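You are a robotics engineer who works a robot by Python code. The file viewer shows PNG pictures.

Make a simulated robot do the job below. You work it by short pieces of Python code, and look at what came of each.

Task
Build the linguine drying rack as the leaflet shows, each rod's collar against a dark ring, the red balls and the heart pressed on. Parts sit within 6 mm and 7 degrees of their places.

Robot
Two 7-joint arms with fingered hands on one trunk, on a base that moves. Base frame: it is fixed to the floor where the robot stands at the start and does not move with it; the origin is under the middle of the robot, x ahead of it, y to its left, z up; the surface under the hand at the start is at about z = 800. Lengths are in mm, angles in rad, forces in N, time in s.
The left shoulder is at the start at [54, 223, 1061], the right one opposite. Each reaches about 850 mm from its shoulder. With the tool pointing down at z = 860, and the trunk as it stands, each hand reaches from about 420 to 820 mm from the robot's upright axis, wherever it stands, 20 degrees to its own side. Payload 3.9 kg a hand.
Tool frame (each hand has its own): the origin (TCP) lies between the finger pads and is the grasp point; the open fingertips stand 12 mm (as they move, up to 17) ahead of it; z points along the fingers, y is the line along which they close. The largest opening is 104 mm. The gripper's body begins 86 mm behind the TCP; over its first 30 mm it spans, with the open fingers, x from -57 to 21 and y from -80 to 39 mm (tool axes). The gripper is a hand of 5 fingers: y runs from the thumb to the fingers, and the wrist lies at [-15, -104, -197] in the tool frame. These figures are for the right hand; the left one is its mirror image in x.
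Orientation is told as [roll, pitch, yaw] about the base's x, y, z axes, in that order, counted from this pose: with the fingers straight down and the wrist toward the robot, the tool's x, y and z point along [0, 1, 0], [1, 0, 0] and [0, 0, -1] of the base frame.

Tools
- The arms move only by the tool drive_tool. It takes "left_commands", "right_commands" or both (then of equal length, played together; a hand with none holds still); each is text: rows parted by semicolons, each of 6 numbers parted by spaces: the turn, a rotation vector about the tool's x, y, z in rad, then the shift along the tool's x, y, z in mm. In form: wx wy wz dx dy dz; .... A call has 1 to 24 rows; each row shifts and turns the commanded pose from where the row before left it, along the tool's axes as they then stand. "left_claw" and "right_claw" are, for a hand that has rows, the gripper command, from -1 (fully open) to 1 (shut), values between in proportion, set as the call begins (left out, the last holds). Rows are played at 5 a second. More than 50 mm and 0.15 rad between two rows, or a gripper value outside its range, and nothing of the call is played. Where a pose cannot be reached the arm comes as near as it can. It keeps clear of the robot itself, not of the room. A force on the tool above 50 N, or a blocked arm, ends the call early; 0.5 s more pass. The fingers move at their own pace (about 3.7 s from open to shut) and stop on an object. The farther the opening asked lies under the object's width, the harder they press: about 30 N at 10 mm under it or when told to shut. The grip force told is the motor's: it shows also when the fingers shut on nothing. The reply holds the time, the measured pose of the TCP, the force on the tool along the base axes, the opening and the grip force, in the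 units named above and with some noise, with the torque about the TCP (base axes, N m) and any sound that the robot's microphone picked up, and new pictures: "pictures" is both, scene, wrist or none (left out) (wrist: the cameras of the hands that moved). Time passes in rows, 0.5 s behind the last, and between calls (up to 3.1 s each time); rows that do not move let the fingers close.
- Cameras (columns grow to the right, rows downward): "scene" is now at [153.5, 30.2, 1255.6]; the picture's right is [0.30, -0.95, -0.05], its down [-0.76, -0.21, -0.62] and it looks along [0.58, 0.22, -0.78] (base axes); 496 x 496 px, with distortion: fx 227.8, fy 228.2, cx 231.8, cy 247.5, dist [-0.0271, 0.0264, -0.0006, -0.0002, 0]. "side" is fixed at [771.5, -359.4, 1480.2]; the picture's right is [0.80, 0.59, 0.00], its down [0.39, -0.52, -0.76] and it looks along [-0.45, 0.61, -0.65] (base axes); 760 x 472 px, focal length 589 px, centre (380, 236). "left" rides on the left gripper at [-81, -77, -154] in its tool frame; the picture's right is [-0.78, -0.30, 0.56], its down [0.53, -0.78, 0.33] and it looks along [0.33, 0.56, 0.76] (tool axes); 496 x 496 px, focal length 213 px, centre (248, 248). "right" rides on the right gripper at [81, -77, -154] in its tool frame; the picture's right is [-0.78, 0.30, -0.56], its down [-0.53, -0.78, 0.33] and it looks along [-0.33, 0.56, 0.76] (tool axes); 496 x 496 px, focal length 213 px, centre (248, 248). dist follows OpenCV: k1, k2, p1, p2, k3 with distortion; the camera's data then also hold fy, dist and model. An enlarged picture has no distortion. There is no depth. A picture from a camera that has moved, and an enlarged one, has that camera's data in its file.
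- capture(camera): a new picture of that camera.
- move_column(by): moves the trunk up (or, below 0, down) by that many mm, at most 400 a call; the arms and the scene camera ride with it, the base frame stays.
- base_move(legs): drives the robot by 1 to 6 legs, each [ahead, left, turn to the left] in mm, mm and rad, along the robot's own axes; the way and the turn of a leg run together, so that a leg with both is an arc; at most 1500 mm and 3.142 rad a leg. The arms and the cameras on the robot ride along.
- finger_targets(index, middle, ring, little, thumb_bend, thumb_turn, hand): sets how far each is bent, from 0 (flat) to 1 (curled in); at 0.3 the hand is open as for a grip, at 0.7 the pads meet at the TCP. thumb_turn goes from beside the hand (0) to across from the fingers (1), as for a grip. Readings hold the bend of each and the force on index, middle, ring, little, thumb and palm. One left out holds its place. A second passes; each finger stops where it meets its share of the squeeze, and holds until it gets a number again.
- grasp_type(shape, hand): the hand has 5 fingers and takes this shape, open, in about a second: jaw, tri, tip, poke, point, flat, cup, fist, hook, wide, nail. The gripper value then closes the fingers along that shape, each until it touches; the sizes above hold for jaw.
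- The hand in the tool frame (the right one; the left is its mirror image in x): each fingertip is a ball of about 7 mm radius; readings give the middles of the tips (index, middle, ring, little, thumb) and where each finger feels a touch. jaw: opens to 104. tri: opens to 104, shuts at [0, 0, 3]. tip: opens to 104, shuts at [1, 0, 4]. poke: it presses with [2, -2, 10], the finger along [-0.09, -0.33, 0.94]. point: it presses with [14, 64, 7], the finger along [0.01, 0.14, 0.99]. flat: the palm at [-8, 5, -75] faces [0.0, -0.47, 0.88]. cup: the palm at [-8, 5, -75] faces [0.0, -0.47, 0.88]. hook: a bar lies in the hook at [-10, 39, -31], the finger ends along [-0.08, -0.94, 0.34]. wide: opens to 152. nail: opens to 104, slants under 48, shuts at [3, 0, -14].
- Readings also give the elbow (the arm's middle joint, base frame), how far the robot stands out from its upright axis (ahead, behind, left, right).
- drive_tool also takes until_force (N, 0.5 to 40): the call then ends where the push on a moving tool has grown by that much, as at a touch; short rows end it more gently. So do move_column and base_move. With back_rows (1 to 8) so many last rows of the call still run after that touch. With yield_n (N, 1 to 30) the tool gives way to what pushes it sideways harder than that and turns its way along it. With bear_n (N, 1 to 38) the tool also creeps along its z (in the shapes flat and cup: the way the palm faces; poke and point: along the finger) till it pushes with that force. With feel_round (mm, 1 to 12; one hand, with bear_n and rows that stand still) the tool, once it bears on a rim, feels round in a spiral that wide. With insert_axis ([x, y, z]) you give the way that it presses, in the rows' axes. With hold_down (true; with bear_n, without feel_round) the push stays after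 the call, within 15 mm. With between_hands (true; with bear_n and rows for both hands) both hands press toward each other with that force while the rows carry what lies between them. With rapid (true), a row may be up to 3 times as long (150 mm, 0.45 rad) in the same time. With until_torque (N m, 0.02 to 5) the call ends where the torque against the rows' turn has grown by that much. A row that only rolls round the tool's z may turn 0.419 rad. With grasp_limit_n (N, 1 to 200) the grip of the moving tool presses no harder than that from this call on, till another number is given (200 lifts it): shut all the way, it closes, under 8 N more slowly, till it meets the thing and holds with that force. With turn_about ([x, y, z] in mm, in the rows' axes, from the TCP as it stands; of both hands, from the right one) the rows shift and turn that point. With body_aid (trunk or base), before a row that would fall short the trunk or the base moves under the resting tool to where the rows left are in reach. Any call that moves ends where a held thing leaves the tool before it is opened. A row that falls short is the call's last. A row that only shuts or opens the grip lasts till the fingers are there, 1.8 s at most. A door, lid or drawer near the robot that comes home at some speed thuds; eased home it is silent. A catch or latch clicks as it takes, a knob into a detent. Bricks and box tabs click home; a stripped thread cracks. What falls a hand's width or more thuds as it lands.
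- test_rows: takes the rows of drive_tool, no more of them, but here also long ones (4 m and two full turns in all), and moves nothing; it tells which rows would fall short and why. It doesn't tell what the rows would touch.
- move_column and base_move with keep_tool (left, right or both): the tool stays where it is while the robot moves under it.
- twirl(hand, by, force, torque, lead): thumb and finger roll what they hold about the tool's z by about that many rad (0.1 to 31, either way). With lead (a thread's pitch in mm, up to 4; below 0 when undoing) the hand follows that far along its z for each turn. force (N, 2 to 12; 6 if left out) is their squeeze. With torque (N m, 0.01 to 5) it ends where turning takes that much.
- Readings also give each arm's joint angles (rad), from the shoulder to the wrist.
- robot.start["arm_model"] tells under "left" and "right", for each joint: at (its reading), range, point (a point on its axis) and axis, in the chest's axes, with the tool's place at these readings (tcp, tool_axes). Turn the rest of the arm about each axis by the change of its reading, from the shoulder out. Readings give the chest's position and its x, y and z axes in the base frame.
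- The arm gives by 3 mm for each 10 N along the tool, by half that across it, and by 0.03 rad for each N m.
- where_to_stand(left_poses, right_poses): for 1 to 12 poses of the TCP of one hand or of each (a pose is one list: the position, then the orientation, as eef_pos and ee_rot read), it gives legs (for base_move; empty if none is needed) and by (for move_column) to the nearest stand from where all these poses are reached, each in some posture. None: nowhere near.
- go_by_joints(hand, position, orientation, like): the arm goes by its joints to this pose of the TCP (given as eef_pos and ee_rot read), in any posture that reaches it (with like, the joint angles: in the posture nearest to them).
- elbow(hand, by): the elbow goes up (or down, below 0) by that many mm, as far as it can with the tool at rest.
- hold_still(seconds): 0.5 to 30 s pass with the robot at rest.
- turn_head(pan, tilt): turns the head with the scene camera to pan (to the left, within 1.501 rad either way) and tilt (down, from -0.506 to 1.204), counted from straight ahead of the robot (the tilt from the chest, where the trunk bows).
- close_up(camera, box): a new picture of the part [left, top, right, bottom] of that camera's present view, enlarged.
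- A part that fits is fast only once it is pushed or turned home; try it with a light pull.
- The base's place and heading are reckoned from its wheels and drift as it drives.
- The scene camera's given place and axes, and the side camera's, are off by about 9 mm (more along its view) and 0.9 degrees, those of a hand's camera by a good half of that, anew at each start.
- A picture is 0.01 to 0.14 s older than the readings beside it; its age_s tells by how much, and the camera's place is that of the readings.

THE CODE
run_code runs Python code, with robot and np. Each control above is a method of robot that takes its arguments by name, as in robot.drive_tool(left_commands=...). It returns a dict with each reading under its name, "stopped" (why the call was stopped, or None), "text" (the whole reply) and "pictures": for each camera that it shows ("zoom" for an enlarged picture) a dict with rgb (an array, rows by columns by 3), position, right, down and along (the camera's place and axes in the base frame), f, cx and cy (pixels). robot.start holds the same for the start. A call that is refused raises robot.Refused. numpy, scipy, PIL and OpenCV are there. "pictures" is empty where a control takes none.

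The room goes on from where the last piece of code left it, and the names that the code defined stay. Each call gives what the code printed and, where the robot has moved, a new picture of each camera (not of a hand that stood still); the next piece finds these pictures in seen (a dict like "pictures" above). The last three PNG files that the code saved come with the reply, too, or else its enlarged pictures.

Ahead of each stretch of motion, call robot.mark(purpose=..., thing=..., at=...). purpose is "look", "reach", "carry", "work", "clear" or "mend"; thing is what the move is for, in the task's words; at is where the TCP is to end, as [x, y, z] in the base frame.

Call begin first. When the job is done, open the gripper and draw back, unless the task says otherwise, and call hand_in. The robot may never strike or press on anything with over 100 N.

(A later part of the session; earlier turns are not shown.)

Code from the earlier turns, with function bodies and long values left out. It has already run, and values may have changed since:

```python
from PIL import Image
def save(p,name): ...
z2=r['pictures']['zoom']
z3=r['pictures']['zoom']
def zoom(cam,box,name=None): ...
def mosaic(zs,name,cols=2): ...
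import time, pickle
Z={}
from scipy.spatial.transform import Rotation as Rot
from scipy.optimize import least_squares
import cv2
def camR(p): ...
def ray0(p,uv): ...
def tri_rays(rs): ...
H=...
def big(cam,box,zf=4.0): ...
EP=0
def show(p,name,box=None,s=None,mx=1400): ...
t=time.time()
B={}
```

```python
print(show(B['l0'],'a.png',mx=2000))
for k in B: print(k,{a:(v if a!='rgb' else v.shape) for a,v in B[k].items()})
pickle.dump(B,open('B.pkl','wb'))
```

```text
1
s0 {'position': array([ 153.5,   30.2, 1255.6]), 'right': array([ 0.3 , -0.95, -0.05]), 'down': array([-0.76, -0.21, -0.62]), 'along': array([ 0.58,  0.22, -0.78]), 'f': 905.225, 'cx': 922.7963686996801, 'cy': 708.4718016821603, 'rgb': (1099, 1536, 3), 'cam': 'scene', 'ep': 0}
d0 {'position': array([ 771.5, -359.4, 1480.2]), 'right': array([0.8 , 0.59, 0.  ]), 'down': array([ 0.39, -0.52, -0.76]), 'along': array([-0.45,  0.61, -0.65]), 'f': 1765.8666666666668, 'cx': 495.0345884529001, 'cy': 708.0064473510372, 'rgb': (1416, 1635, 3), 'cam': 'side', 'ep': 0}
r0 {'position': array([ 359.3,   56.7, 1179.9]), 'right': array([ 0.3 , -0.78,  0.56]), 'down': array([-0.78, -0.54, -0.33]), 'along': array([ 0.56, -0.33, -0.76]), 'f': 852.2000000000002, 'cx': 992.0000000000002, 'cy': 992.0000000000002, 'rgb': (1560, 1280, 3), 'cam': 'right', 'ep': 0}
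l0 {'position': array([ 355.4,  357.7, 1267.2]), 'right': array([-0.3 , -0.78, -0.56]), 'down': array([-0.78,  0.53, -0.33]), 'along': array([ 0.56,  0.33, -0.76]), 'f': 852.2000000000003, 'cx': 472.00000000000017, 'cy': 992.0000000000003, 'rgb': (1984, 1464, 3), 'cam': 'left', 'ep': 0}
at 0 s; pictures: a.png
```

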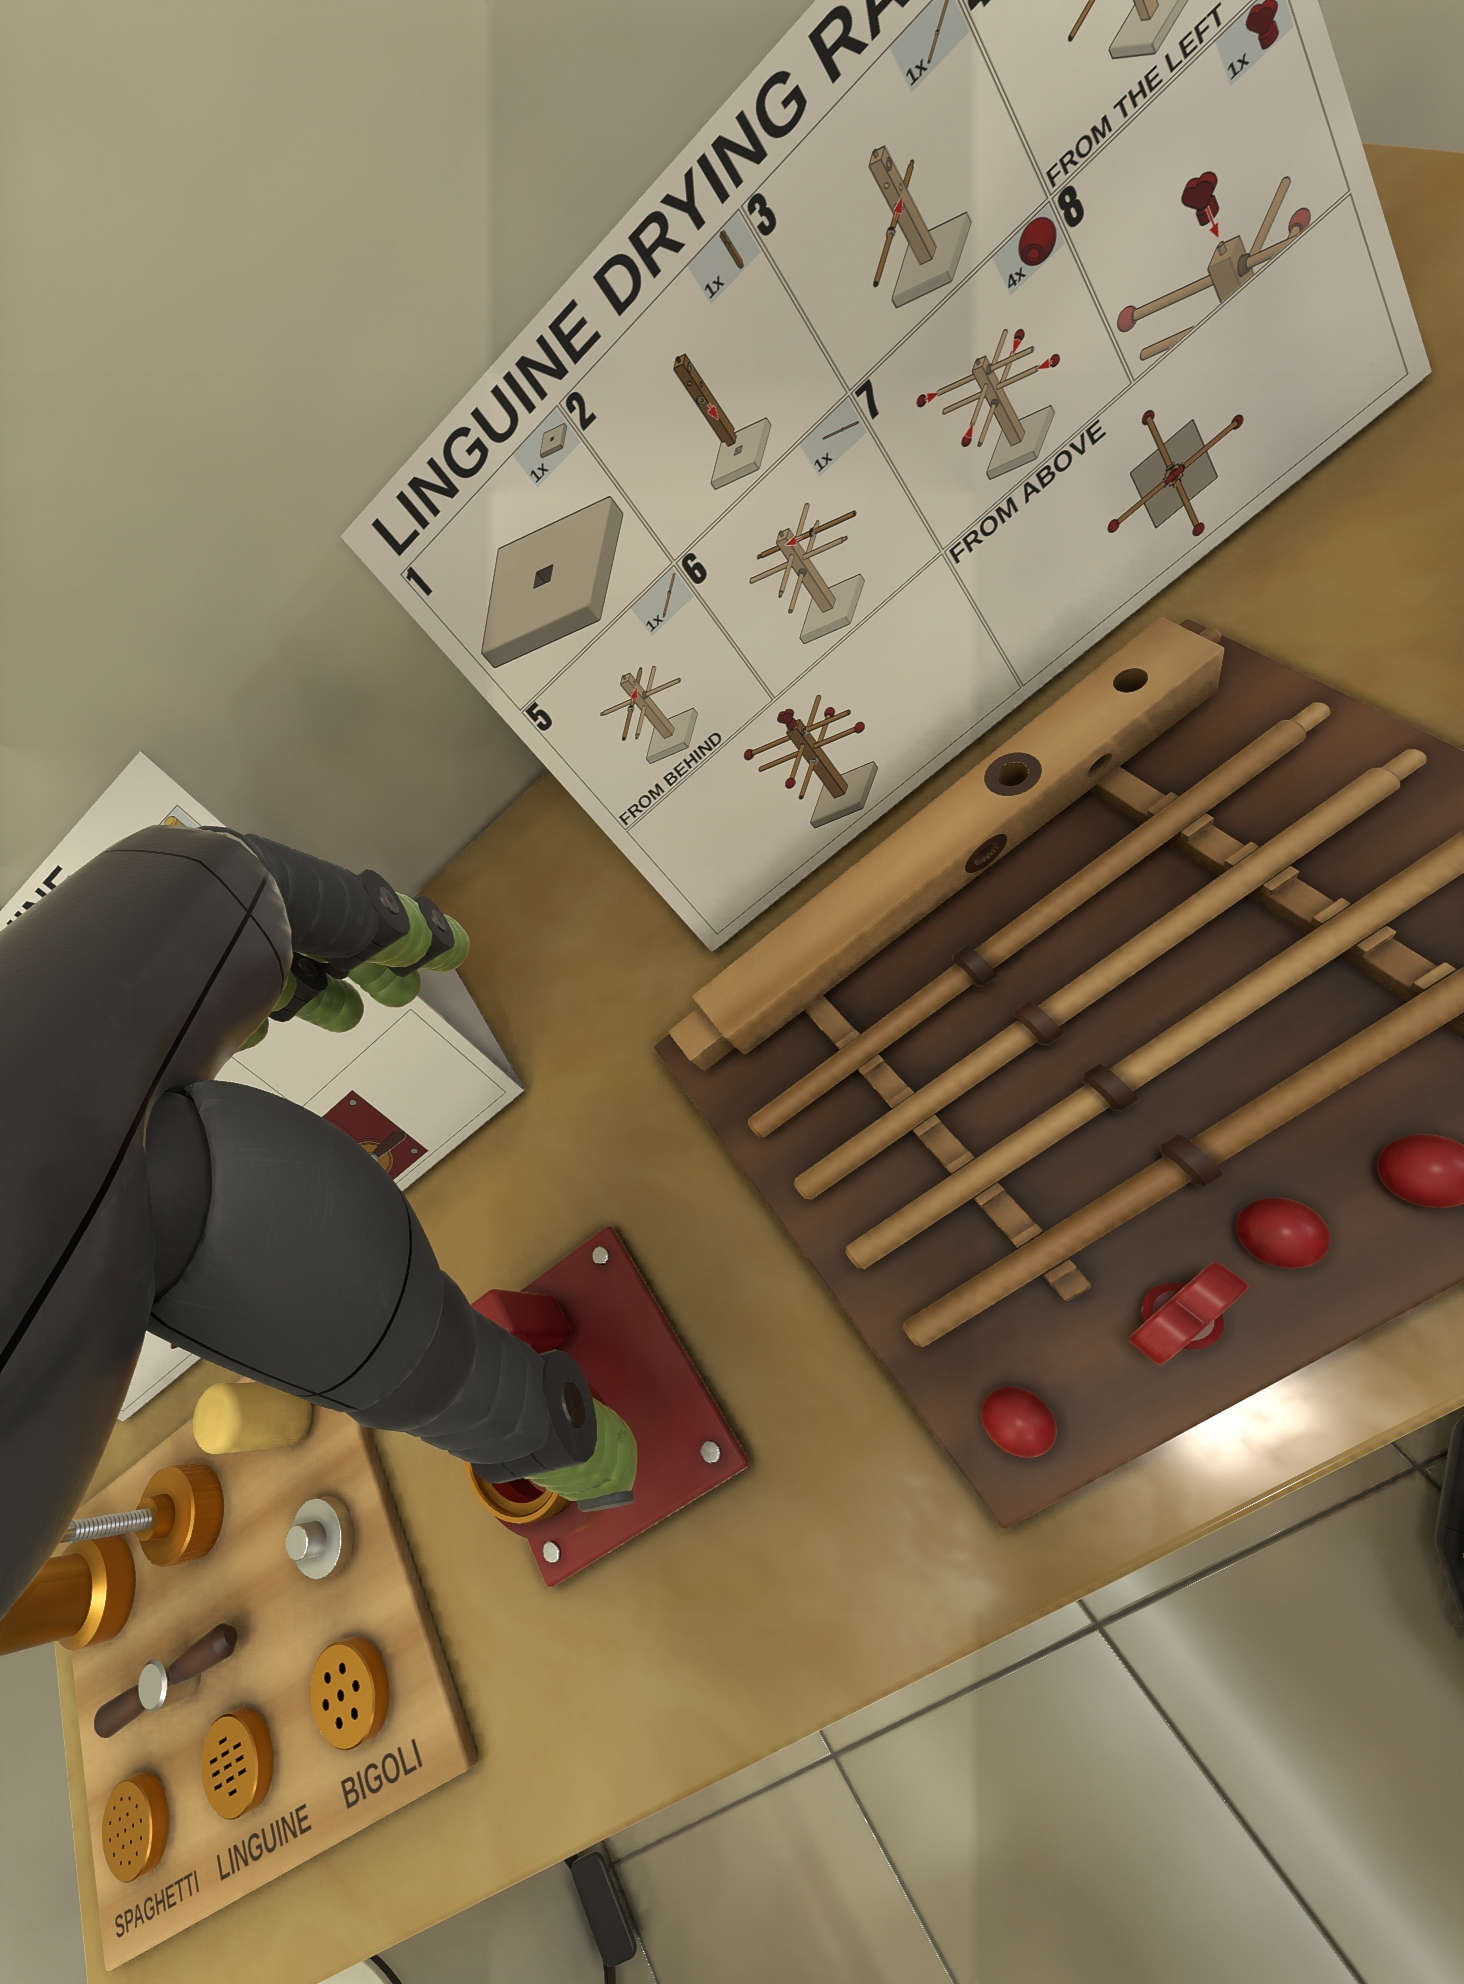

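```python
IM=dict(B)
for k,c in (('s_marb','scene'),('d_marb','side'),('r_marb','right'),('s_mat','scene'),('d_mat','side'),('l_mat','left'),('r_mat','right'),('s_post','scene')):
    IM[k]=dict(Z[k],cam=c,ep=0)
OBS={k:dict(v) for k,v in H.items() if k[0]=='h'}
def ob(n,**k): OBS.setdefault(n,{}).update(k)
ob('Lt',s0=(1093,443),d0=(1046,1179),r0=(754,613),l0=(1148,416))
ob('Ll',s0=(1043,486),d0=(1018,1147),r0=(662,631),l0=(1113,526))
ob('Lr',s0=(1133,492),d0=(973,1261),r0=(782,706),l0=(1237,421))
ob('Lb',s0=(1083,534),d0=(950,1224),r0=(696,723),l0=(1198,529))
ob('L7',s0=(1093,291),d0=(1230,1077),r0=(836,401),l0=(1037,241))
ob('LTL',s0=(651,62),d0=(1598,474),l0=(341,537))
ob('LBR',s0=(1237,563),r0=(868,849),l0=(1431,371))
ob('LTR',d0=(1493,1227),r0=(1236,305))
ob('LBL',d0=(1110,802),l0=(714,950))
ob('p2',s0=(855,535),d0=(938.5,892),r0=(275,551),l0=(1013,774))
ob('p4',s0=(942.5,541.5),d0=(898.5,975),r0=(449,646),l0=(1130,680))
ob('p1',s0=(810,566),r0=(156,556),l0=(986,853))
ob('p3',s0=(896,572),r0=(343,653),l0=(1102,766))
ob('b1',s0=(479.5,794),d0=(688,617.5),l0=(1019,1422))
ob('b2',s0=(679,802.5),d0=(618.5,737),l0=(1283,1233))
ob('b3',s0=(757,821),d0=(570,785))
ob('b4',s0=(874,831),d0=(516,865),r0=(68,1132))
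ob('sBR',s0=(425.5,599.5),d0=(999,593.5),l0=(600,1255))
ob('sFR',s0=(342.5,717),d0=(835,546.5),l0=(710,1451))
ob('sFL',s0=(203,702),l0=(551,1552))
CAMS=['scene','side','left','right']
CAL={c:np.zeros(6) for c in CAMS}
def campose(p,cal=None):
    c=(cal or CAL)[p['cam']];R=p.get('_R')
    if R is None: R=p['_R']=camR(p)
    return np.array(p['position'],float)+R@c[:3],R@Rot.from_rotvec(c[3:]/1000).as_matrix()
def proj(p,X,cal=None):
    o,R=campose(p,cal);Y=(np.asarray(X,float)-o)@R
    return np.stack([p['cx']+p['f']*Y[...,0]/Y[...,2],p['cy']+p['f']*Y[...,1]/Y[...,2]],-1)
def ray(p,uv):
    o,R=campose(p);d=R@np.array([(uv[0]-p['cx'])/p['f'],(uv[1]-p['cy'])/p['f'],1.]);return o,d/np.linalg.norm(d)
def tri(**o): return tri_rays([ray(IM[k],uv) for k,uv in o.items()])
def onz(p,uv,z):
    o,d=ray(p,uv);return o+d*(z-o[2])/d[2]
R0=np.array([[0,1,0],[1,0,0],[0,0,-1.]]).T
def rpy2R(r): return Rot.from_euler('xyz',r).as_matrix()@R0
def R2rpy(R): return Rot.from_matrix(R@R0.T).as_euler('xyz')
S=robot.start
def pose(h,s=None):
    s=s or S;return np.array(s[h+'_eef_pos'],float),rpy2R(s[h+'_ee_rot'])
def tips(h,s=None):
    s=s or S;p,R=pose(h,s);return p+np.array(s[h+'_fingertips'])@R.T
names=list(OBS)
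X0=np.array([tri(**OBS[n])[0] for n in names])
def res(x):
    cal={c:x[6*i:6*i+6] for i,c in enumerate(CAMS)};X=dict(zip(names,x[24:].reshape(-1,3)));r=[]
    for n in names:
        for k,uv in OBS[n].items(): r+=list((proj(IM[k],X[n],cal)-uv)/0.8)
    for c in CAMS:
        s=1 if c in('scene','side') else 0.55
        r+=list(cal[c]/(s*np.array([4.5,4.5,7,9,9,9])))
    for g in (['b1','b2','b3','b4'],['sBR','sFR','sFL'],['p2','p4'],['p1','p3'],['LBL','LBR'],['LTL','LTR'],['hFL','hFR','hBL','hBR']):
        z=np.array([X[n][2] for n in g]);r+=list((z-z.mean())/0.2)
    return np.array(r)
sol=least_squares(res,np.r_[np.zeros(24),X0.ravel()])
print(np.sqrt(np.mean(sol.fun**2)),np.abs(sol.fun).max())
for i,c in enumerate(CAMS): CAL[c]=sol.x[6*i:6*i+6];print(c,CAL[c])
PT=dict(zip(names,sol.x[24:].reshape(-1,3)))
for n in names: print(n,PT[n])
def crop(p,X,half=80,out=400,marks=None,rad=None):
    c=proj(p,X);s=out/(2*half)
    M=np.array([[s,0,-s*(c[0]-0.5-half)-0.5],[0,s,-s*(c[1]-0.5-half)-0.5]])
    q=dict(p);q['rgb']=cv2.warpAffine(np.asarray(p['rgb']).astype('uint8'),M,(out,out),flags=cv2.INTER_CUBIC)
    q['f']=p['f']*s;q['cx']=(p['cx']-c[0]+half)*s;q['cy']=(p['cy']-c[1]+half)*s
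    if marks is not None:
        for m in marks:
            u=proj(q,m);o,R=campose(q);rr=q['f']*(rad or 1)/((m-o)@R[:,2])
            cv2.circle(q['rgb'],(int(u[0]),int(u[1])),int(rr),(255,0,255),1,cv2.LINE_AA)
    return q
cs=[]
for h,k in (('right','s0'),('right','d0'),('right','r0'),('left','s0'),('left','d0'),('left','l0')):
    T=tips(h)
    cs+=[crop(IM[k],T[4],100,350,T,7),crop(IM[k],T[1],100,350,T,7)]
mosaic(cs,'a.png',4)
```

```text
0.45212672684990474 1.557650092603945
scene [-7.01  2.52  3.08  7.08 -5.51  4.1 ]
side [-4.39  3.69  1.3   3.32 -5.23  0.57]
left [ 0.6   0.09  3.73 -5.68 -5.44  3.25]
right [ 2.69 -1.49 -3.75  1.66  2.83 -2.86]
hFL [479.04 -22.54 825.74]
hFR [482.38 -44.82 825.81]
hBR [504.45 -41.41 825.84]
hBL [501.25 -19.29 825.71]
Lt [694.54 105.43 870.23]
Ll [674.82 134.95 842.45]
Lr [683.21  72.1  842.69]
Lb [663.6  101.47 815.06]
L7 [740.82 122.33 953.27]
LTL [ 763.39  428.45 1063.88]
LBR [671.38  -7.49 804.3 ]
LTR [ 820.25   12.02 1064.03]
LBL [615.18 407.27 804.39]
p2 [583.01 244.02 850.57]
p4 [591.79 184.68 850.52]
p1 [562.84 271.28 834.84]
p3 [571.04 211.73 834.92]
b1 [346.68 398.34 816.72]
b2 [373.79 279.95 816.71]
b3 [374.8  230.71 816.73]
b4 [387.08 164.02 816.68]
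sBR [486.05 546.58 807.94]
sFR [378.   530.86 807.94]
sFL [362.92 634.16 807.95]
at 0 s; pictures: a.png
```

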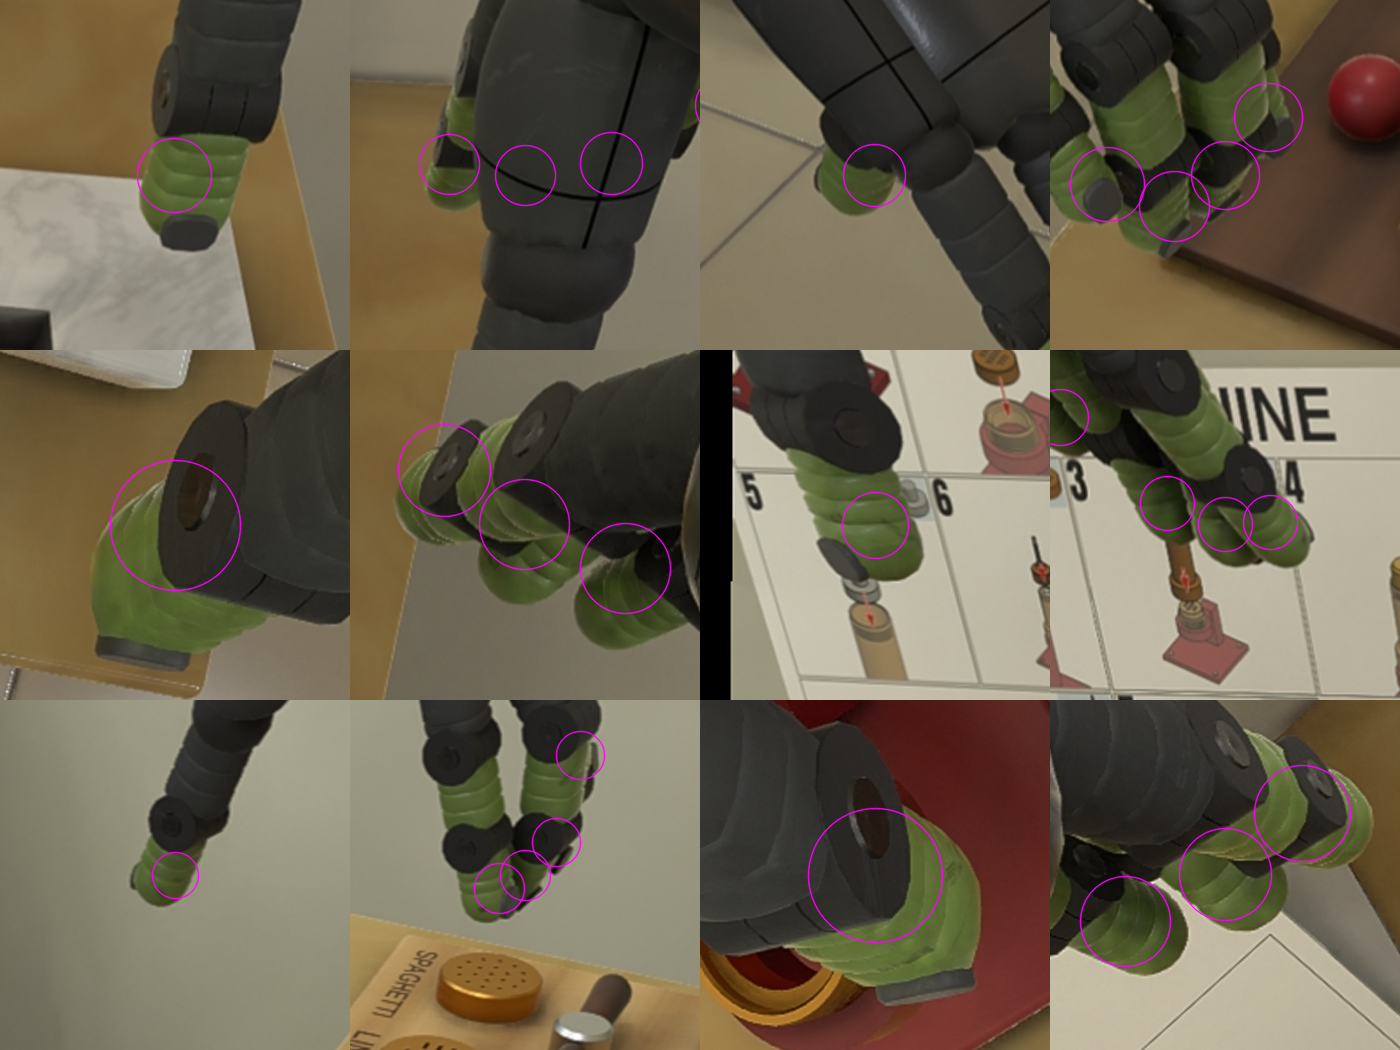

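```python
from scipy.ndimage import map_coordinates, gaussian_filter
C0=np.mean([PT[k] for k in ('hFL','hFR','hBL','hBR')],axis=0)
d=(PT['hBL']+PT['hBR']-PT['hFL']-PT['hFR']);d2=(PT['hFL']+PT['hBL']-PT['hFR']-PT['hBR'])
print(C0,np.degrees(np.arctan2(d[1],d[0])),np.degrees(np.arctan2(-d2[0],d2[1])),np.linalg.norm(d)/2,np.linalg.norm(d2)/2)
TH=np.radians(8.4)
def Rz(a): return Rot.from_euler('z',a).as_matrix()
def Rx(a): return Rot.from_euler('x',a).as_matrix()
def Ry(a): return Rot.from_euler('y',a).as_matrix()
def toT(X): return (np.asarray(X)-[C0[0],C0[1],0])@Rz(TH)
def frT(X): return np.asarray(X,float)@Rz(TH).T+[C0[0],C0[1],0]
def unit(v): v=np.asarray(v,float);return v/np.linalg.norm(v)
for n in names: print(n,toT(PT[n]))
print('table FR',toT(tri(s0=(1503,1038),d0=(27,1335),r0=(890,1525))[0]))
print('table BR',toT(onz(IM['r0'],(1066,708),800)))
print('mat FR',toT(tri(s0=(991,908),r0=(266,1306))[0]),'mat BR',toT(tri(s0=(1033,569),r0=(602,738),d0=(905,1153))[0]))
print('marble',[toT(onz(IM['r0'],u,825.8)) for u in [(682,926),(954,1056),(882,1358),(528,1256)]])
print('pin tip',toT(tri(s0=(1003,565),r0=(547,724),d0=(866,1056))[0]))
print('post top corners',toT(tri(s0=(991,530),r0=(542,665),d0=(912,1036),l0=(1164,618))[0]),toT(tri(s0=(989,562),r0=(512,722),d0=(845,1009),l0=(1223,647))[0]))
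print('post shoulder',toT(tri(s0=(615,506),d0=(1065,696),l0=(693,998))[0]),toT(tri(s0=(599,532),d0=(1008,678),l0=(729,1043))[0]))
print('tenon end',toT(tri(s0=(586,513),d0=(1065,677),l0=(669,1033))[0]),toT(tri(s0=(575,531),d0=(1026,665),l0=(692,1063))[0]))
rt=[dict(s0=(968,775),r0=(319,1074),d0=(542,940)),dict(s0=(977,723),r0=(381,980),d0=(611,967)),dict(s0=(985,675),r0=(434,899),d0=(684,996),l0=(1421,758)),dict(s0=(992,631),r0=(481,826),d0=(757,1026),l0=(1326,711))]
tl=[dict(s0=(489,725),d0=(764,619),l0=(913,1336)),dict(s0=(516,678),d0=(822,636),l0=(854,1258)),dict(s0=(541,635),d0=(883,655),l0=(802,1190)),dict(s0=(563,595),d0=(946,675),l0=(755,1128))]
RODS=[]
for a,b in zip(rt,tl):
    A=tri(**a)[0];Bq=tri(**b)[0];print(toT(A),toT(Bq),np.linalg.norm(A-Bq));RODS.append((Bq,A))
z=[zoom('scene',[128,250,168,290]),zoom('left',[402,303,452,353]),zoom('scene',[200,258,240,298]),zoom('right',[0,255,56,311])]
mosaic(z,'a.png')
z=[zoom('side',[385,192,480,256]),zoom('side',[470,305,565,365])]
mosaic(z,'b.png',1)
```

```text
[491.78 -32.01 825.78] 8.559467745240283 8.38096012961786 22.392116583601695 22.437376435372506
hFL [-11.22  11.23 825.74]
hFR [-11.17 -11.29 825.81]
hBR [ 11.17 -11.15 825.84]
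hBL [ 11.23  11.21 825.71]
Lt [220.66 106.34 870.23]
Ll [205.46 138.44 842.45]
Lr [204.58  75.03 842.69]
Lb [189.48 106.95 815.06]
L7 [268.91 116.31 953.27]
LTL [ 335.96  415.84 1063.88]
LBR [181.25  -1.98 804.3 ]
LTR [ 331.38   -4.42 1064.03]
LBL [186.25 416.54 804.39]
p2 [130.58 259.75 850.57]
p4 [130.59 199.76 850.52]
p1 [114.61 289.66 834.84]
p3 [114.02 229.55 834.92]
b1 [-80.68 446.93 816.72]
b2 [-71.16 325.86 816.71]
b3 [-77.34 276.99 816.73]
b4 [-74.94 209.23 816.68]
sBR [ 78.86 573.22 807.94]
sFR [-30.33 573.46 807.94]
sFL [-30.16 677.85 807.95]
table FR [-137.17 -112.94  793.86]
table BR [ 394.69 -113.39  800.  ]
mat FR [-107.98  140.38  806.51] mat BR [159.95 140.57 804.9 ]
marble [array([ 74.11,  73.85, 825.8 ]), array([ 73.02, -74.24, 825.8 ]), array([-75.39, -73.1 , 825.8 ]), array([-74.49,  75.42, 825.8 ])]
pin tip [130.32 159.37 834.76]
post top corners [146.41 169.53 848.86] [115.36 168.44 848.63]
post shoulder [146.61 439.71 848.61] [114.43 439.02 850.13]
tenon end [141.77 461.69 844.39] [119.7  460.87 845.57]
[-36.42 161.53 824.56] [-36.15 459.03 823.87] 297.49719602872767
[  1.55 161.11 825.03] [  1.64 458.41 824.94] 297.3088956273576
[ 39.11 160.9  824.86] [ 39.66 458.36 824.78] 297.46191685181446
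[ 76.89 160.75 824.67] [ 77.94 458.53 824.54] 297.7864102334693
at 0 s; pictures: a.png, b.png
```

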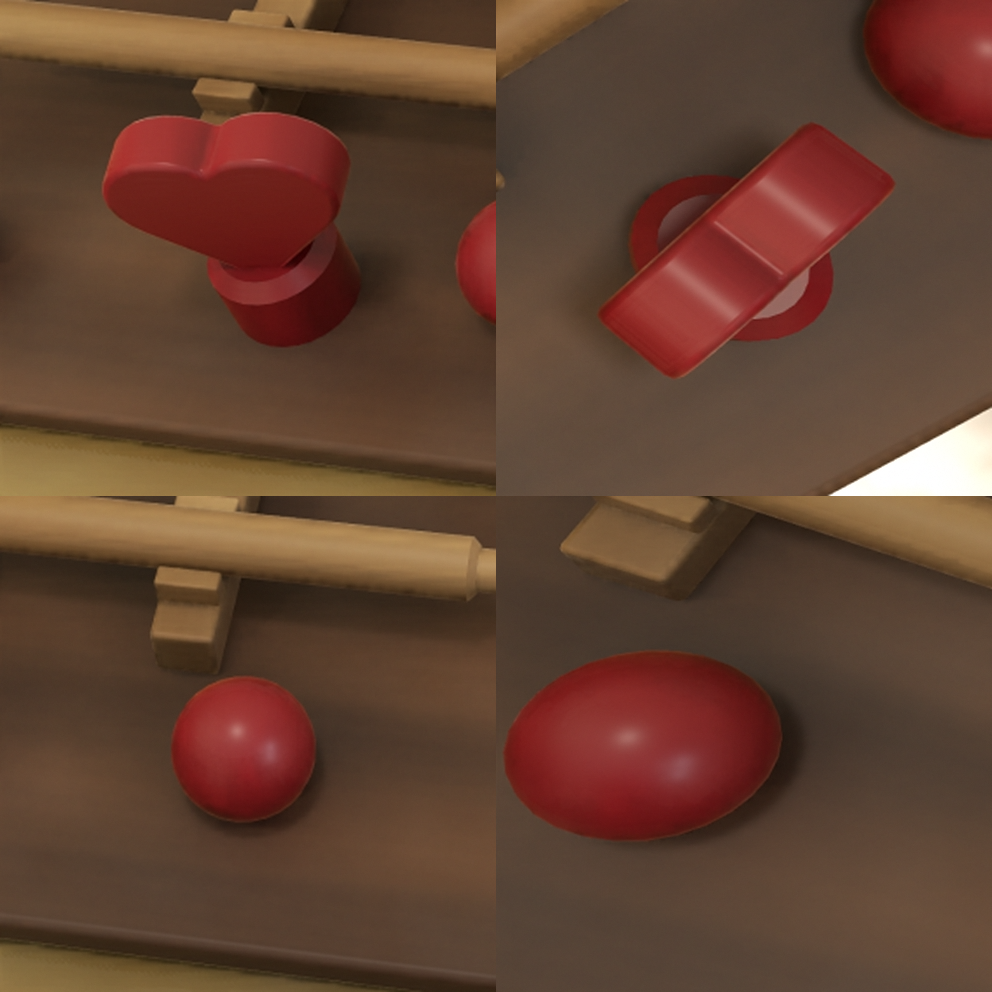

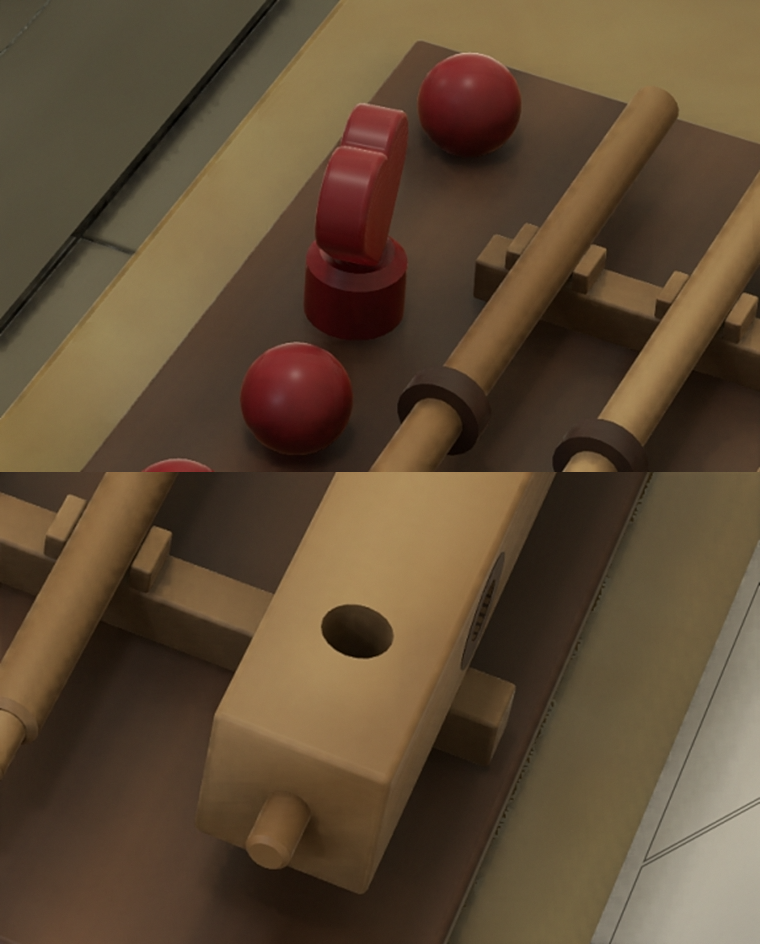

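```python
AM={h:{k:np.array(v,float) for k,v in robot.start['arm_model'][h].items()} for h in ('left','right')}
def rodr(a,t):
    K=np.array([[0,-a[2],a[1]],[a[2],0,-a[0]],[-a[1],a[0],0]]);return np.eye(3)+np.sin(t)*K+(1-np.cos(t))*K@K
def orth(R): u,s,vt=np.linalg.svd(R);return u@vt
for h in AM:
    AM[h]['axis']/=np.linalg.norm(AM[h]['axis'],axis=1)[:,None];AM[h]['R']=orth(AM[h]['tool_axes'].T)
def chest(s=None):
    s=s or S;return np.array(s['chest position'],float),orth(np.array(s['chest axes'],float).T)
def fk(h,q,ch):
    m=AM[h];t,R=ch[0].copy(),ch[1].copy();P=[];A=[]
    for i in range(7):
        P.append(t+R@m['point'][i]);A.append(R@m['axis'][i])
        Ri=rodr(m['axis'][i],q[i]-m['at'][i]);t=t+R@(m['point'][i]-Ri@m['point'][i]);R=R@Ri
    return t+R@m['tcp'],R@m['R'],np.array(P),np.array(A)
def rv(R): return cv2.Rodrigues(np.ascontiguousarray(R))[0].ravel()
def ik(h,p,R,ch,q0,it=80,mid=0.05):
    lo,hi=AM[h]['range'].T;q=np.array(q0,float);c=(lo+hi)/2;w=(hi-lo)/2
    for k in range(it):
        t,Rt,P,A=fk(h,q,ch);e=np.r_[(p-t)/300,rv(R@Rt.T)]
        J=np.r_[np.cross(A,t-P).T/300,A.T]
        Ji=J.T@np.linalg.inv(J@J.T+2e-3*np.eye(6))
        g=-((q-c)/w)**5*mid*4 if k<it-8 else np.zeros(7)
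        dq=Ji@e+(np.eye(7)-Ji@J)@g
        n=np.abs(dq).max()
        if n>0.3: dq*=0.3/n
        q=np.clip(q+dq,lo+0.02,hi-0.02)
        if n<2e-4: break
    t,Rt,P,A=fk(h,q,ch)
    return q,np.linalg.norm(p-t)+300*np.linalg.norm(rv(R@Rt.T)),np.minimum(q-lo,hi-q).min(),P
for h in AM:
    t,R,P,A=fk(h,S[h+'_joint angles'],chest());p,Rm=pose(h);print(h,t-p,rv(R@Rm.T),'\n',P,(P[5]-t)@R,A[6]@R)
print('robot in T',toT([0,0,0]))
print('wall foot',toT(onz(IM['s0'],(1500,905),0)),toT(onz(IM['r0'],(1030,1165),0)),toT(onz(IM['d0'],(660,543),0)))
print('leg foot',toT(onz(dict(robot.start['pictures']['scene'],cam='scene'),(291,380),0)),toT(onz(IM['s0'],(328,1094),0)))
for zz in (200,300,400): print('base front',onz(dict(robot.start['pictures']['scene'],cam='scene'),(245,395),zz),onz(dict(robot.start['pictures']['right'],cam='right'),(130,440),zz))
print('cam box',(tri(s0=(1158,85),d0=(257,238))[0]-pose('right')[0])@pose('right')[1])
B['d0b']=big('side',[0,0,420,472],2);show(B['d0b'],'a.png')
B['s0b']=big('scene',[0,0,496,496],2);show(B['s0b'],'b.png')
```

```text
left [-1.05 -2.82  2.11] [ 0. -0.  0.] 
 [[  54.06  153.09 1061.46]
 [  54.08  222.69 1061.44]
 [  54.18  316.51 1090.61]
 [  71.36  532.25 1168.99]
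 [ 155.11  518.8  1219.65]
 [ 326.6   451.5  1311.04]
 [ 359.82  451.57 1267.17]] [  14.98 -104.48 -197.2 ] [ 0.  -0.6 -0.8]
right [-0.92 -3.03 -0.33] [ 0. -0. -0.] 
 [[  54.07 -153.91 1061.37]
 [  54.05 -223.41 1061.39]
 [ 123.22 -264.35 1117.98]
 [ 292.99 -341.77 1252.74]
 [ 316.22 -245.77 1251.59]
 [ 330.96  -42.44 1224.45]
 [ 363.98  -42.43 1180.53]] [ -14.93 -104.43 -197.23] [-0.   0.6  0.8]
robot in T [-481.83  103.51    0.  ]
wall foot [ 392.03 -553.75    0.  ] [ 383.01 -682.82    0.  ] [-567.05 1600.06    0.  ]
leg foot [-108.6   -65.95    0.  ] [-108.6  1044.94    0.  ]
base front [251.96  72.6  200.  ] [ 139.46 -225.48  200.  ]
base front [242.39  69.22 300.  ] [ 161.78 -196.83  300.  ]
base front [232.82  65.84 400.  ] [ 184.09 -168.18  400.  ]
cam box [  82.82  -90.72 -166.37]
at 0 s; pictures: a.png, b.png
```

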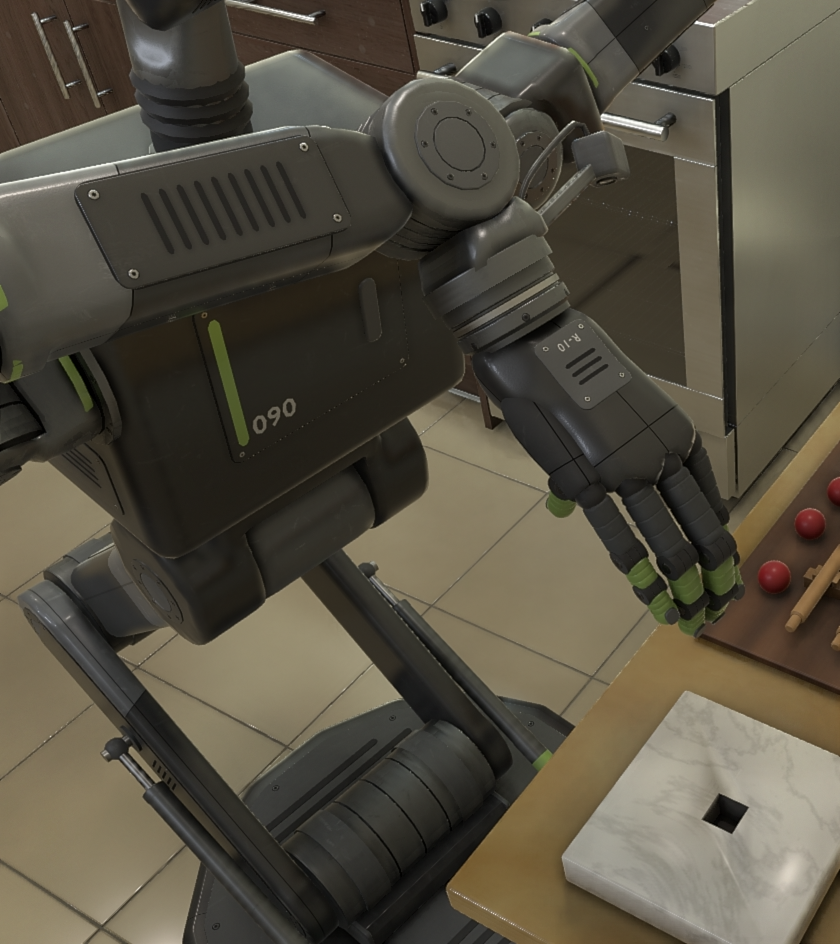

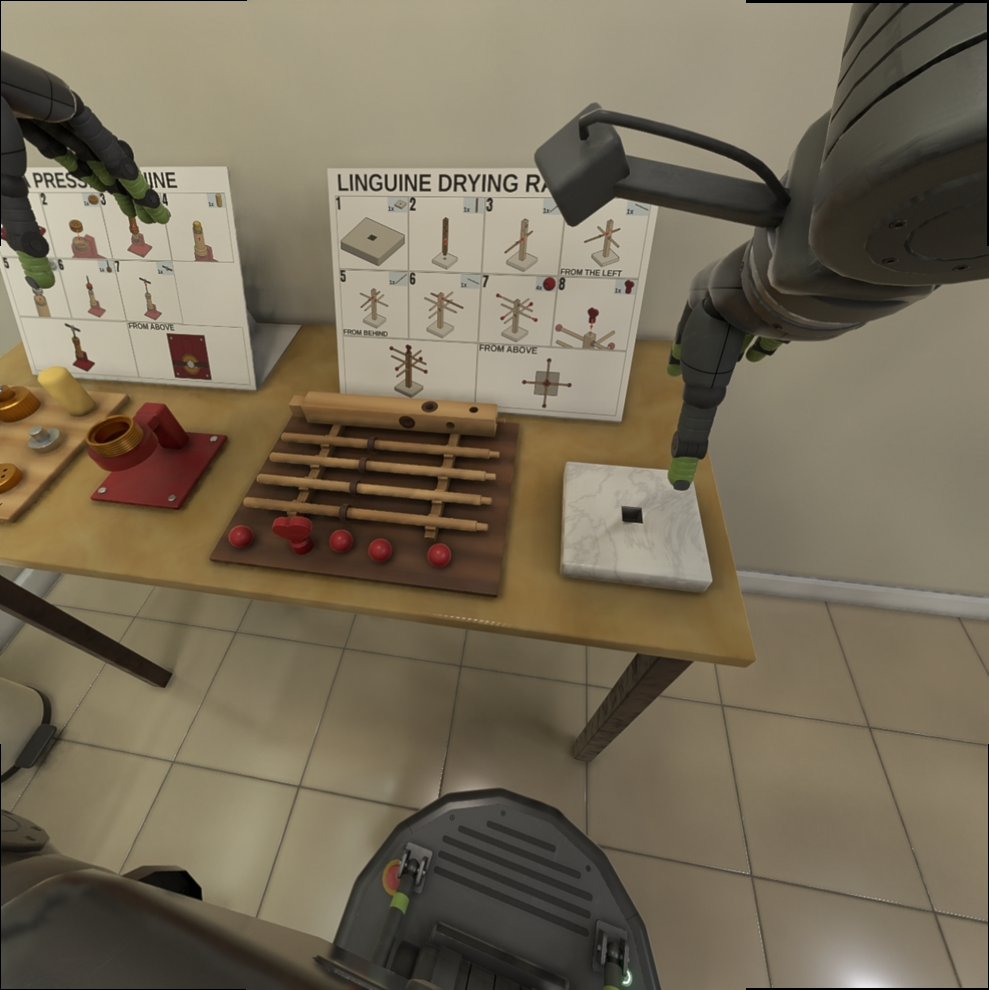

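```python
U,V,W=np.eye(3)
def oriT(x=None,y=None,z=None):
    if x is None: y=unit(y);z=unit(z);x=np.cross(y,z)
    elif y is None: x=unit(x);z=unit(z);y=np.cross(z,x)
    else: x=unit(x);y=unit(y);z=np.cross(x,y)
    return Rz(TH)@np.array([x,y,z]).T
rad=np.radians;deg=np.degrees
CH0=chest(robot.start)
def stand(dx=0,dy=0,a=0,dz=0): return Rz(a)@CH0[0]+[dx,dy,dz],Rz(a)@CH0[1]
rng=np.random.default_rng(0)
def iks(h,p,R,ch,n=10):
    lo,hi=AM[h]['range'].T;out=[]
    for k in range(n):
        q0=AM[h]['at'] if k==0 else lo+(hi-lo)*(0.15+0.7*rng.random(7))
        q,e,m,P=ik(h,p,R,ch,q0,60)
        if e<2: out.append((m,q,P))
    return sorted(out,key=lambda o:-o[0])
ZH=[975.8,1005.8,1035.8,1065.8];DIRS=[U,-V,-U,V]
t=time.time()
for st in [(0,0,0,0),(0,0,0,200),(100,0,0,200)]:
    ch=stand(*st);print('stand',st)
    def rep(name,h,ps,R):
        o=[iks(h,frT(p),R,ch,6) for p in ps]
        print('  ',name,[ (round(a[0][0],2),a[0][1].round(1).tolist(),toT(a[0][2][3]).round().tolist()) if a else None for a in o])
    rep('post pick','left',[[130.5,310,835]],oriT(x=V,z=-W))
    rep('post put','left',[[0,0,955]],oriT(x=-W,z=-V))
    rep('hold R','right',[[0,0,945]],oriT(x=W,z=V))
    for k in range(4):
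        for ro in (0,37,60):
            d=DIRS[k];R=oriT(x=-d,z=-W)@Rx(rad(ro))
            rep(f'rod{k+1} roll{ro}','left',[ZH[k]*W-d*235,ZH[k]*W-d*55],R)
print(time.time()-t)
```

```text
stand (0, 0, 0, 0)
   post pick [(np.float64(0.23), [-0.8, 2.3, 0.6, 1.8, 1.2, -0.7, 1.4], [-161.0, 512.0, 1180.0])]
   post put [(np.float64(0.37), [0.4, 0.2, -0.4, 2.1, 0.6, -0.7, 1.4], [-288.0, 351.0, 754.0])]
   hold R [(np.float64(0.56), [0.7, 0.8, -0.7, 2.0, -1.3, 0.4, -2.4], [-349.0, -366.0, 868.0])]
   rod1 roll0 [(np.float64(0.13), [2.4, -0.3, -1.7, 1.6, -0.7, 1.8, 0.3], [-178.0, 176.0, 1263.0]), None]
   rod1 roll37 [(np.float64(0.39), [2.3, 0.2, -1.5, 2.1, -1.0, 1.4, 0.5], [-113.0, 304.0, 1228.0]), (np.float64(0.51), [2.2, 0.3, -1.7, 1.7, -1.1, 1.5, -0.1], [-104.0, 336.0, 1210.0])]
   rod1 roll60 [(np.float64(0.11), [2.0, 0.4, -1.4, 2.4, -1.4, 1.2, 0.7], [-88.0, 374.0, 1158.0]), (np.float64(0.59), [1.9, 0.5, -1.5, 1.9, -1.3, 1.3, -0.0], [-90.0, 418.0, 1123.0])]
   rod2 roll0 [(np.float64(0.34), [2.1, 0.9, -1.5, 2.2, 1.3, -1.6, 1.3], [-172.0, 540.0, 1147.0]), (np.float64(0.45), [2.2, 0.4, -1.7, 1.9, 1.4, -1.6, 1.6], [-109.0, 373.0, 1211.0])]
   rod2 roll37 [(np.float64(0.11), [-0.7, 2.5, 1.0, 1.6, 2.1, -1.5, 0.9], [-165.0, 478.0, 1230.0]), (np.float64(0.31), [2.1, 0.3, -1.6, 1.3, 1.9, -1.7, 1.2], [-91.0, 342.0, 1180.0])]
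   rod2 roll60 [(np.float64(0.09), [2.1, 0.6, -1.9, 1.2, -0.9, 1.9, -2.3], [-113.0, 443.0, 1169.0]), (np.float64(0.06), [2.0, 0.1, -1.6, 0.9, 2.1, -1.9, 1.0], [-80.0, 294.0, 1148.0])]
   rod3 roll0 [None, (np.float64(0.5), [1.8, 0.2, -1.0, 1.2, 1.7, -1.5, -0.4], [-69.0, 329.0, 1084.0])]
   rod3 roll37 [None, (np.float64(0.17), [2.1, -0.2, -1.5, 0.6, 1.8, -1.8, -0.6], [-113.0, 191.0, 1172.0])]
   rod3 roll60 [None, None]
   rod4 roll0 [None, None]
   rod4 roll37 [None, (np.float64(0.26), [2.3, -0.1, -1.7, 1.0, -1.0, 1.7, 1.3], [-136.0, 211.0, 1232.0])]
   rod4 roll60 [None, (np.float64(0.33), [2.3, -0.1, -1.7, 1.4, -1.4, 1.6, 1.6], [-137.0, 232.0, 1245.0])]
stand (0, 0, 0, 200)
   post pick [(np.float64(0.94), [0.7, 0.7, -0.7, 1.5, 0.4, -1.1, 0.8], [-224.0, 495.0, 1046.0])]
   post put [(np.float64(0.65), [0.2, 0.3, -0.5, 1.7, 1.6, -0.3, 0.2], [-345.0, 381.0, 944.0])]
   hold R [(np.float64(0.93), [1.0, 0.7, -1.6, 1.5, 0.7, 0.6, 1.8], [-299.0, -359.0, 1097.0])]
   rod1 roll0 [(np.float64(0.05), [1.8, -0.4, -1.9, 1.7, -1.2, 1.7, 0.5], [-119.0, 142.0, 1291.0]), (np.float64(0.16), [1.8, -0.2, -2.0, 1.2, -1.3, 1.8, -0.0], [-100.0, 175.0, 1287.0])]
   rod1 roll37 [None, (np.float64(0.61), [1.7, 0.3, -1.7, 1.8, -1.6, 1.4, 0.1], [-68.0, 334.0, 1248.0])]
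   rod1 roll60 [(np.float64(0.1), [1.7, 0.3, -2.0, 2.4, 0.9, -1.0, -2.3], [-69.0, 342.0, 1260.0]), (np.float64(0.19), [0.8, 0.3, -0.8, 1.9, 0.9, -1.8, 2.8], [-183.0, 357.0, 1015.0])]
   rod2 roll0 [(np.float64(0.25), [1.3, 1.0, -1.3, 2.3, 0.7, -1.5, 1.4], [-175.0, 544.0, 1179.0]), (np.float64(0.06), [0.6, -0.2, -0.6, 2.0, -0.3, -1.9, 0.6], [-241.0, 231.0, 985.0])]
   rod2 roll37 [(np.float64(0.47), [1.6, 0.8, -1.5, 1.7, 1.5, -1.5, 1.1], [-128.0, 505.0, 1238.0]), (np.float64(0.69), [1.9, 0.3, -1.9, 1.5, 1.7, -1.3, 1.3], [-71.0, 345.0, 1298.0])]
   rod2 roll60 [(np.float64(0.32), [1.7, 0.6, -1.7, 1.3, 1.9, -1.7, 0.8], [-99.0, 455.0, 1243.0]), (np.float64(0.36), [1.7, 0.2, -1.7, 1.0, -1.2, 1.6, -2.2], [-68.0, 304.0, 1241.0])]
   rod3 roll0 [None, (np.float64(0.65), [1.3, 0.3, -1.0, 1.4, 1.4, -1.4, -0.5], [-92.0, 343.0, 1140.0])]
   rod3 roll37 [None, (np.float64(0.34), [1.7, -0.1, -1.5, 0.9, 1.5, -1.6, -0.5], [-80.0, 228.0, 1252.0])]
   rod3 roll60 [None, None]
   rod4 roll0 [None, None]
   rod4 roll37 [None, (np.float64(0.34), [1.8, -0.1, -1.6, 1.3, 1.7, -1.6, -1.7], [-80.0, 230.0, 1289.0])]
   rod4 roll60 [None, (np.float64(0.33), [1.9, -0.1, -1.8, 1.6, -1.8, 1.5, 1.8], [-84.0, 226.0, 1310.0])]
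stand (100, 0, 0, 200)
   post pick [(np.float64(0.6), [0.2, 0.2, 0.0, 1.9, 0.1, -1.3, 0.2], [-259.0, 378.0, 945.0])]
   post put [(np.float64(0.57), [0.1, 0.5, -0.7, 1.9, 0.4, 0.0, 1.5], [-290.0, 435.0, 962.0])]
   hold R [(np.float64(0.71), [0.9, 0.9, -1.7, 1.8, -2.1, -0.6, -1.7], [-247.0, -403.0, 1102.0])]
   rod1 roll0 [None, (np.float64(0.16), [1.9, -0.2, -2.0, 1.6, -1.2, 1.7, 0.3], [-3.0, 161.0, 1303.0])]
   rod1 roll37 [(np.float64(0.15), [1.7, -0.2, -1.8, 2.4, -1.8, 1.4, 1.1], [8.0, 181.0, 1258.0]), (np.float64(0.44), [1.7, 0.2, -1.8, 2.1, -1.7, 1.4, 0.4], [31.0, 315.0, 1255.0])]
   rod1 roll60 [None, (np.float64(0.05), [0.5, 0.2, -0.7, 2.3, 0.7, -2.0, 2.9], [-158.0, 329.0, 966.0])]
   rod2 roll0 [None, (np.float64(0.26), [1.8, 0.3, -1.8, 2.3, 0.9, -1.7, 2.1], [30.0, 334.0, 1266.0])]
   rod2 roll37 [(np.float64(0.21), [-0.8, 2.4, 0.7, 2.1, 1.7, -1.0, 1.3], [-59.0, 491.0, 1384.0]), None]
   rod2 roll60 [(np.float64(0.4), [1.7, 0.9, -1.7, 1.8, -1.3, 1.6, -2.1], [-39.0, 504.0, 1244.0]), (np.float64(0.5), [1.7, 0.4, -1.7, 1.5, -1.2, 1.5, -1.9], [27.0, 354.0, 1247.0])]
   rod3 roll0 [(np.float64(0.64), [1.7, 0.2, -1.7, 0.9, -1.0, 1.0, 2.2], [31.0, 312.0, 1262.0]), (np.float64(0.1), [1.1, 0.4, -0.9, 1.8, -1.9, 1.4, 2.9], [-19.0, 361.0, 1098.0])]
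   rod3 roll37 [None, (np.float64(0.5), [1.8, 0.1, -1.6, 1.5, 1.6, -1.5, -0.1], [29.0, 265.0, 1274.0])]
   rod3 roll60 [None, (np.float64(0.05), [1.9, -0.2, -2.0, 1.1, -1.2, 1.6, 3.0], [-6.0, 160.0, 1316.0])]
   rod4 roll0 [None, (np.float64(0.26), [1.7, -0.0, -1.5, 1.2, 2.1, -1.7, -1.7], [21.0, 221.0, 1247.0])]
   rod4 roll37 [None, (np.float64(0.38), [1.9, -0.0, -1.6, 1.7, 1.7, -1.5, -1.3], [19.0, 227.0, 1310.0])]
   rod4 roll60 [None, (np.float64(0.27), [2.0, -0.1, -1.8, 1.8, 1.4, -1.5, -1.0], [4.0, 195.0, 1336.0])]
5.557327032089233
at 0 s; pictures: none, as the robot has not moved
```

```python
from scipy.interpolate import PchipInterpolator
from scipy.spatial.transform import Slerp
CMD={h:pose(h) for h in ('left','right')}
def dense(p0,R0_,wps,n=400):
    ps=[np.array(p0,float)]+[np.array(w[0],float) for w in wps];Rs=[R0_]
    for w in wps: Rs.append(Rs[-1] if w[1] is None else w[1])
    L=[max(np.linalg.norm(ps[i+1]-ps[i])/48,np.linalg.norm(rv(Rs[i].T@Rs[i+1]))/0.145,1e-4) for i in range(len(wps))]
    s=np.r_[0,np.cumsum(L)];t=np.linspace(0,s[-1],n)
    P=PchipInterpolator(s,toT(np.array(ps)))(t);P=frT(P)
    q=Rot.from_matrix(np.array(Rs)).as_quat()
    for i in range(1,len(q)):
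        if q[i]@q[i-1]<0:q[i]*=-1
    Q=Rot.from_quat(PchipInterpolator(s,q)(t)) if len(q)>2 else Slerp(s,Rot.from_quat(q))(np.clip(t,0,s[-1]))
    dl=np.maximum(np.linalg.norm(np.diff(P,axis=0),axis=1)/48,(Q[:-1].inv()*Q[1:]).magnitude()/0.145)+1e-9
    return P,Q,np.r_[0,np.cumsum(dl)]
def prof(n):
    w=np.minimum(1,np.minimum((np.arange(n)+1)/2.2,(n-np.arange(n))/3.2));return np.cumsum(w)/w.sum(),w.max()/w.sum()
def nrows(L,speed):
    n=1
    while prof(n)[1]*L>speed: n+=1
    return n
def sample(D,n):
    P,Q,l=D;f=np.clip(prof(n)[0]*l[-1],0,l[-1])
    return list(zip(np.array([np.interp(f,l,P[:,i]) for i in range(3)]).T,Slerp(l,Q)(f).as_matrix()))
def torows(p,R,seq):
    out=[]
    for p1,R1 in seq:
        out.append(' '.join(['%.5f'%a for a in rv(R.T@R1)]+['%.3f'%a for a in R.T@(p1-p)]));p,R=p1,R1
    return out
def plan(speed=0.9,n=None,**w):
    D={h:dense(*CMD[h],w[h]) for h in w if w[h] is not None}
    n=n or max(nrows(D[h][2][-1],speed) for h in D)
    return {h:sample(D[h],n) for h in D}
def test(pl):
    a={}
    for h,seq in pl.items():
        if len(seq)>24: seq=[seq[i] for i in np.linspace(0,len(seq)-1,24).round().astype(int)]
        a[h+'_commands']='; '.join(torows(*CMD[h],seq))
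    r=robot.test_rows(**a);print(r['text']);return r
LOG=[]
def upd(r):
    global S,EP
    S={**S,**{k:v for k,v in r.items() if k!='pictures'}};LOG.append(S);EP+=1
    return r
def brief(hs=('left','right')):
    print('t',S['clock'],'stopped:',S['stopped'])
    for l in S['text'].split('\n'):
        if not l.startswith(('left_','right_','clock','trunk travel','robot x','stands out','chest','head pan')): print('  >',l)
    for h in hs:
        p,R=pose(h)
        print(' ',h,'T',toT(p),'err',(p-CMD[h][0])@Rz(TH),deg(rv(R@CMD[h][1].T))@Rz(TH),'F',np.array(S[h+'_force'])@Rz(TH),'M',np.array(S[h+'_torque'])@Rz(TH))
        print('    w',S[h+'_grip_width'],'gf',S[h+'_grip_force'],'ff',S[h+'_finger forces'],'q',np.array(S[h+'_joint angles']),'elb',toT(S[h+'_elbow']).round())
def run(pl,quiet=False,still=0,**kw):
    pl={h:list(s)+[s[-1]]*still for h,s in pl.items()}
    n=len(next(iter(pl.values())));k=int(np.ceil(n/24));edges=np.linspace(0,n,k+1).round().astype(int)
    for a,b in zip(edges[:-1],edges[1:]):
        args={h+'_commands':'; '.join(torows(*CMD[h],pl[h][a:b])) for h in pl}
        r=upd(robot.drive_tool(**args,**kw))
        for h in pl: CMD[h]=pl[h][b-1]
        if r['stopped'] or any(x in kw for x in ('bear_n','yield_n')):
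            if not quiet: brief(list(pl))
            for h in pl: CMD[h]=pose(h)
            return r
    if not quiet: brief(list(pl))
    return r
def claw(w): return float(np.clip(1-2*w/104,-1,1))
def mark(purpose,thing,at): robot.mark(purpose=purpose,thing=thing,at=[round(float(a),1) for a in at])
Rpick=oriT(x=V,z=-W);Rput=oriT(x=-W,z=-V)
pl=plan(left=[(frT([130.5,318,900]),Rpick),(frT([130.5,318,839]),Rpick),(frT([110,300,980]),Rpick),(frT([0,0,990]),Rput)])
r=test(pl);print(r.keys())
def P6(p,R): return [float(a) for a in np.r_[p,R2rpy(R)]]
print(robot.where_to_stand(left_poses=[P6(frT([130.5,318,839]),Rpick),P6(frT([0,0,945]),Rput),P6(frT([-235,0,976]),oriT(x=-U,z=-W)@Rx(rad(25))),P6(frT([235,0,1066]),oriT(x=U,z=-W))])['text'])
```

```text
left hand would fall short: row 21, 22, 23, 24 (row 21: joint 1, 7 at its end (1 is at the shoulder); short by 10.0 mm and 0.052 rad; another posture of the arm reaches the last pose; with body_aid the robot looks for a place from which the rows are in reach)
left fingertips at the last pose, as now bent (base frame): [[548.0, -27.0, 996.0], [549.0, -28.0, 979.0], [550.0, -24.0, 962.0], [544.0, -6.0, 947.0], [432.0, -44.0, 990.0]]
dict_keys(['stopped', 'text', 'left hand would fall short', 'left fingertips at the last pose, as now bent (base frame)', 'pictures'])
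legs: [[150.0, 75.0, 0.0], [0.0, 0.0, -0.524]]
by: 100.0
at 0 s; pictures: scene, side
```

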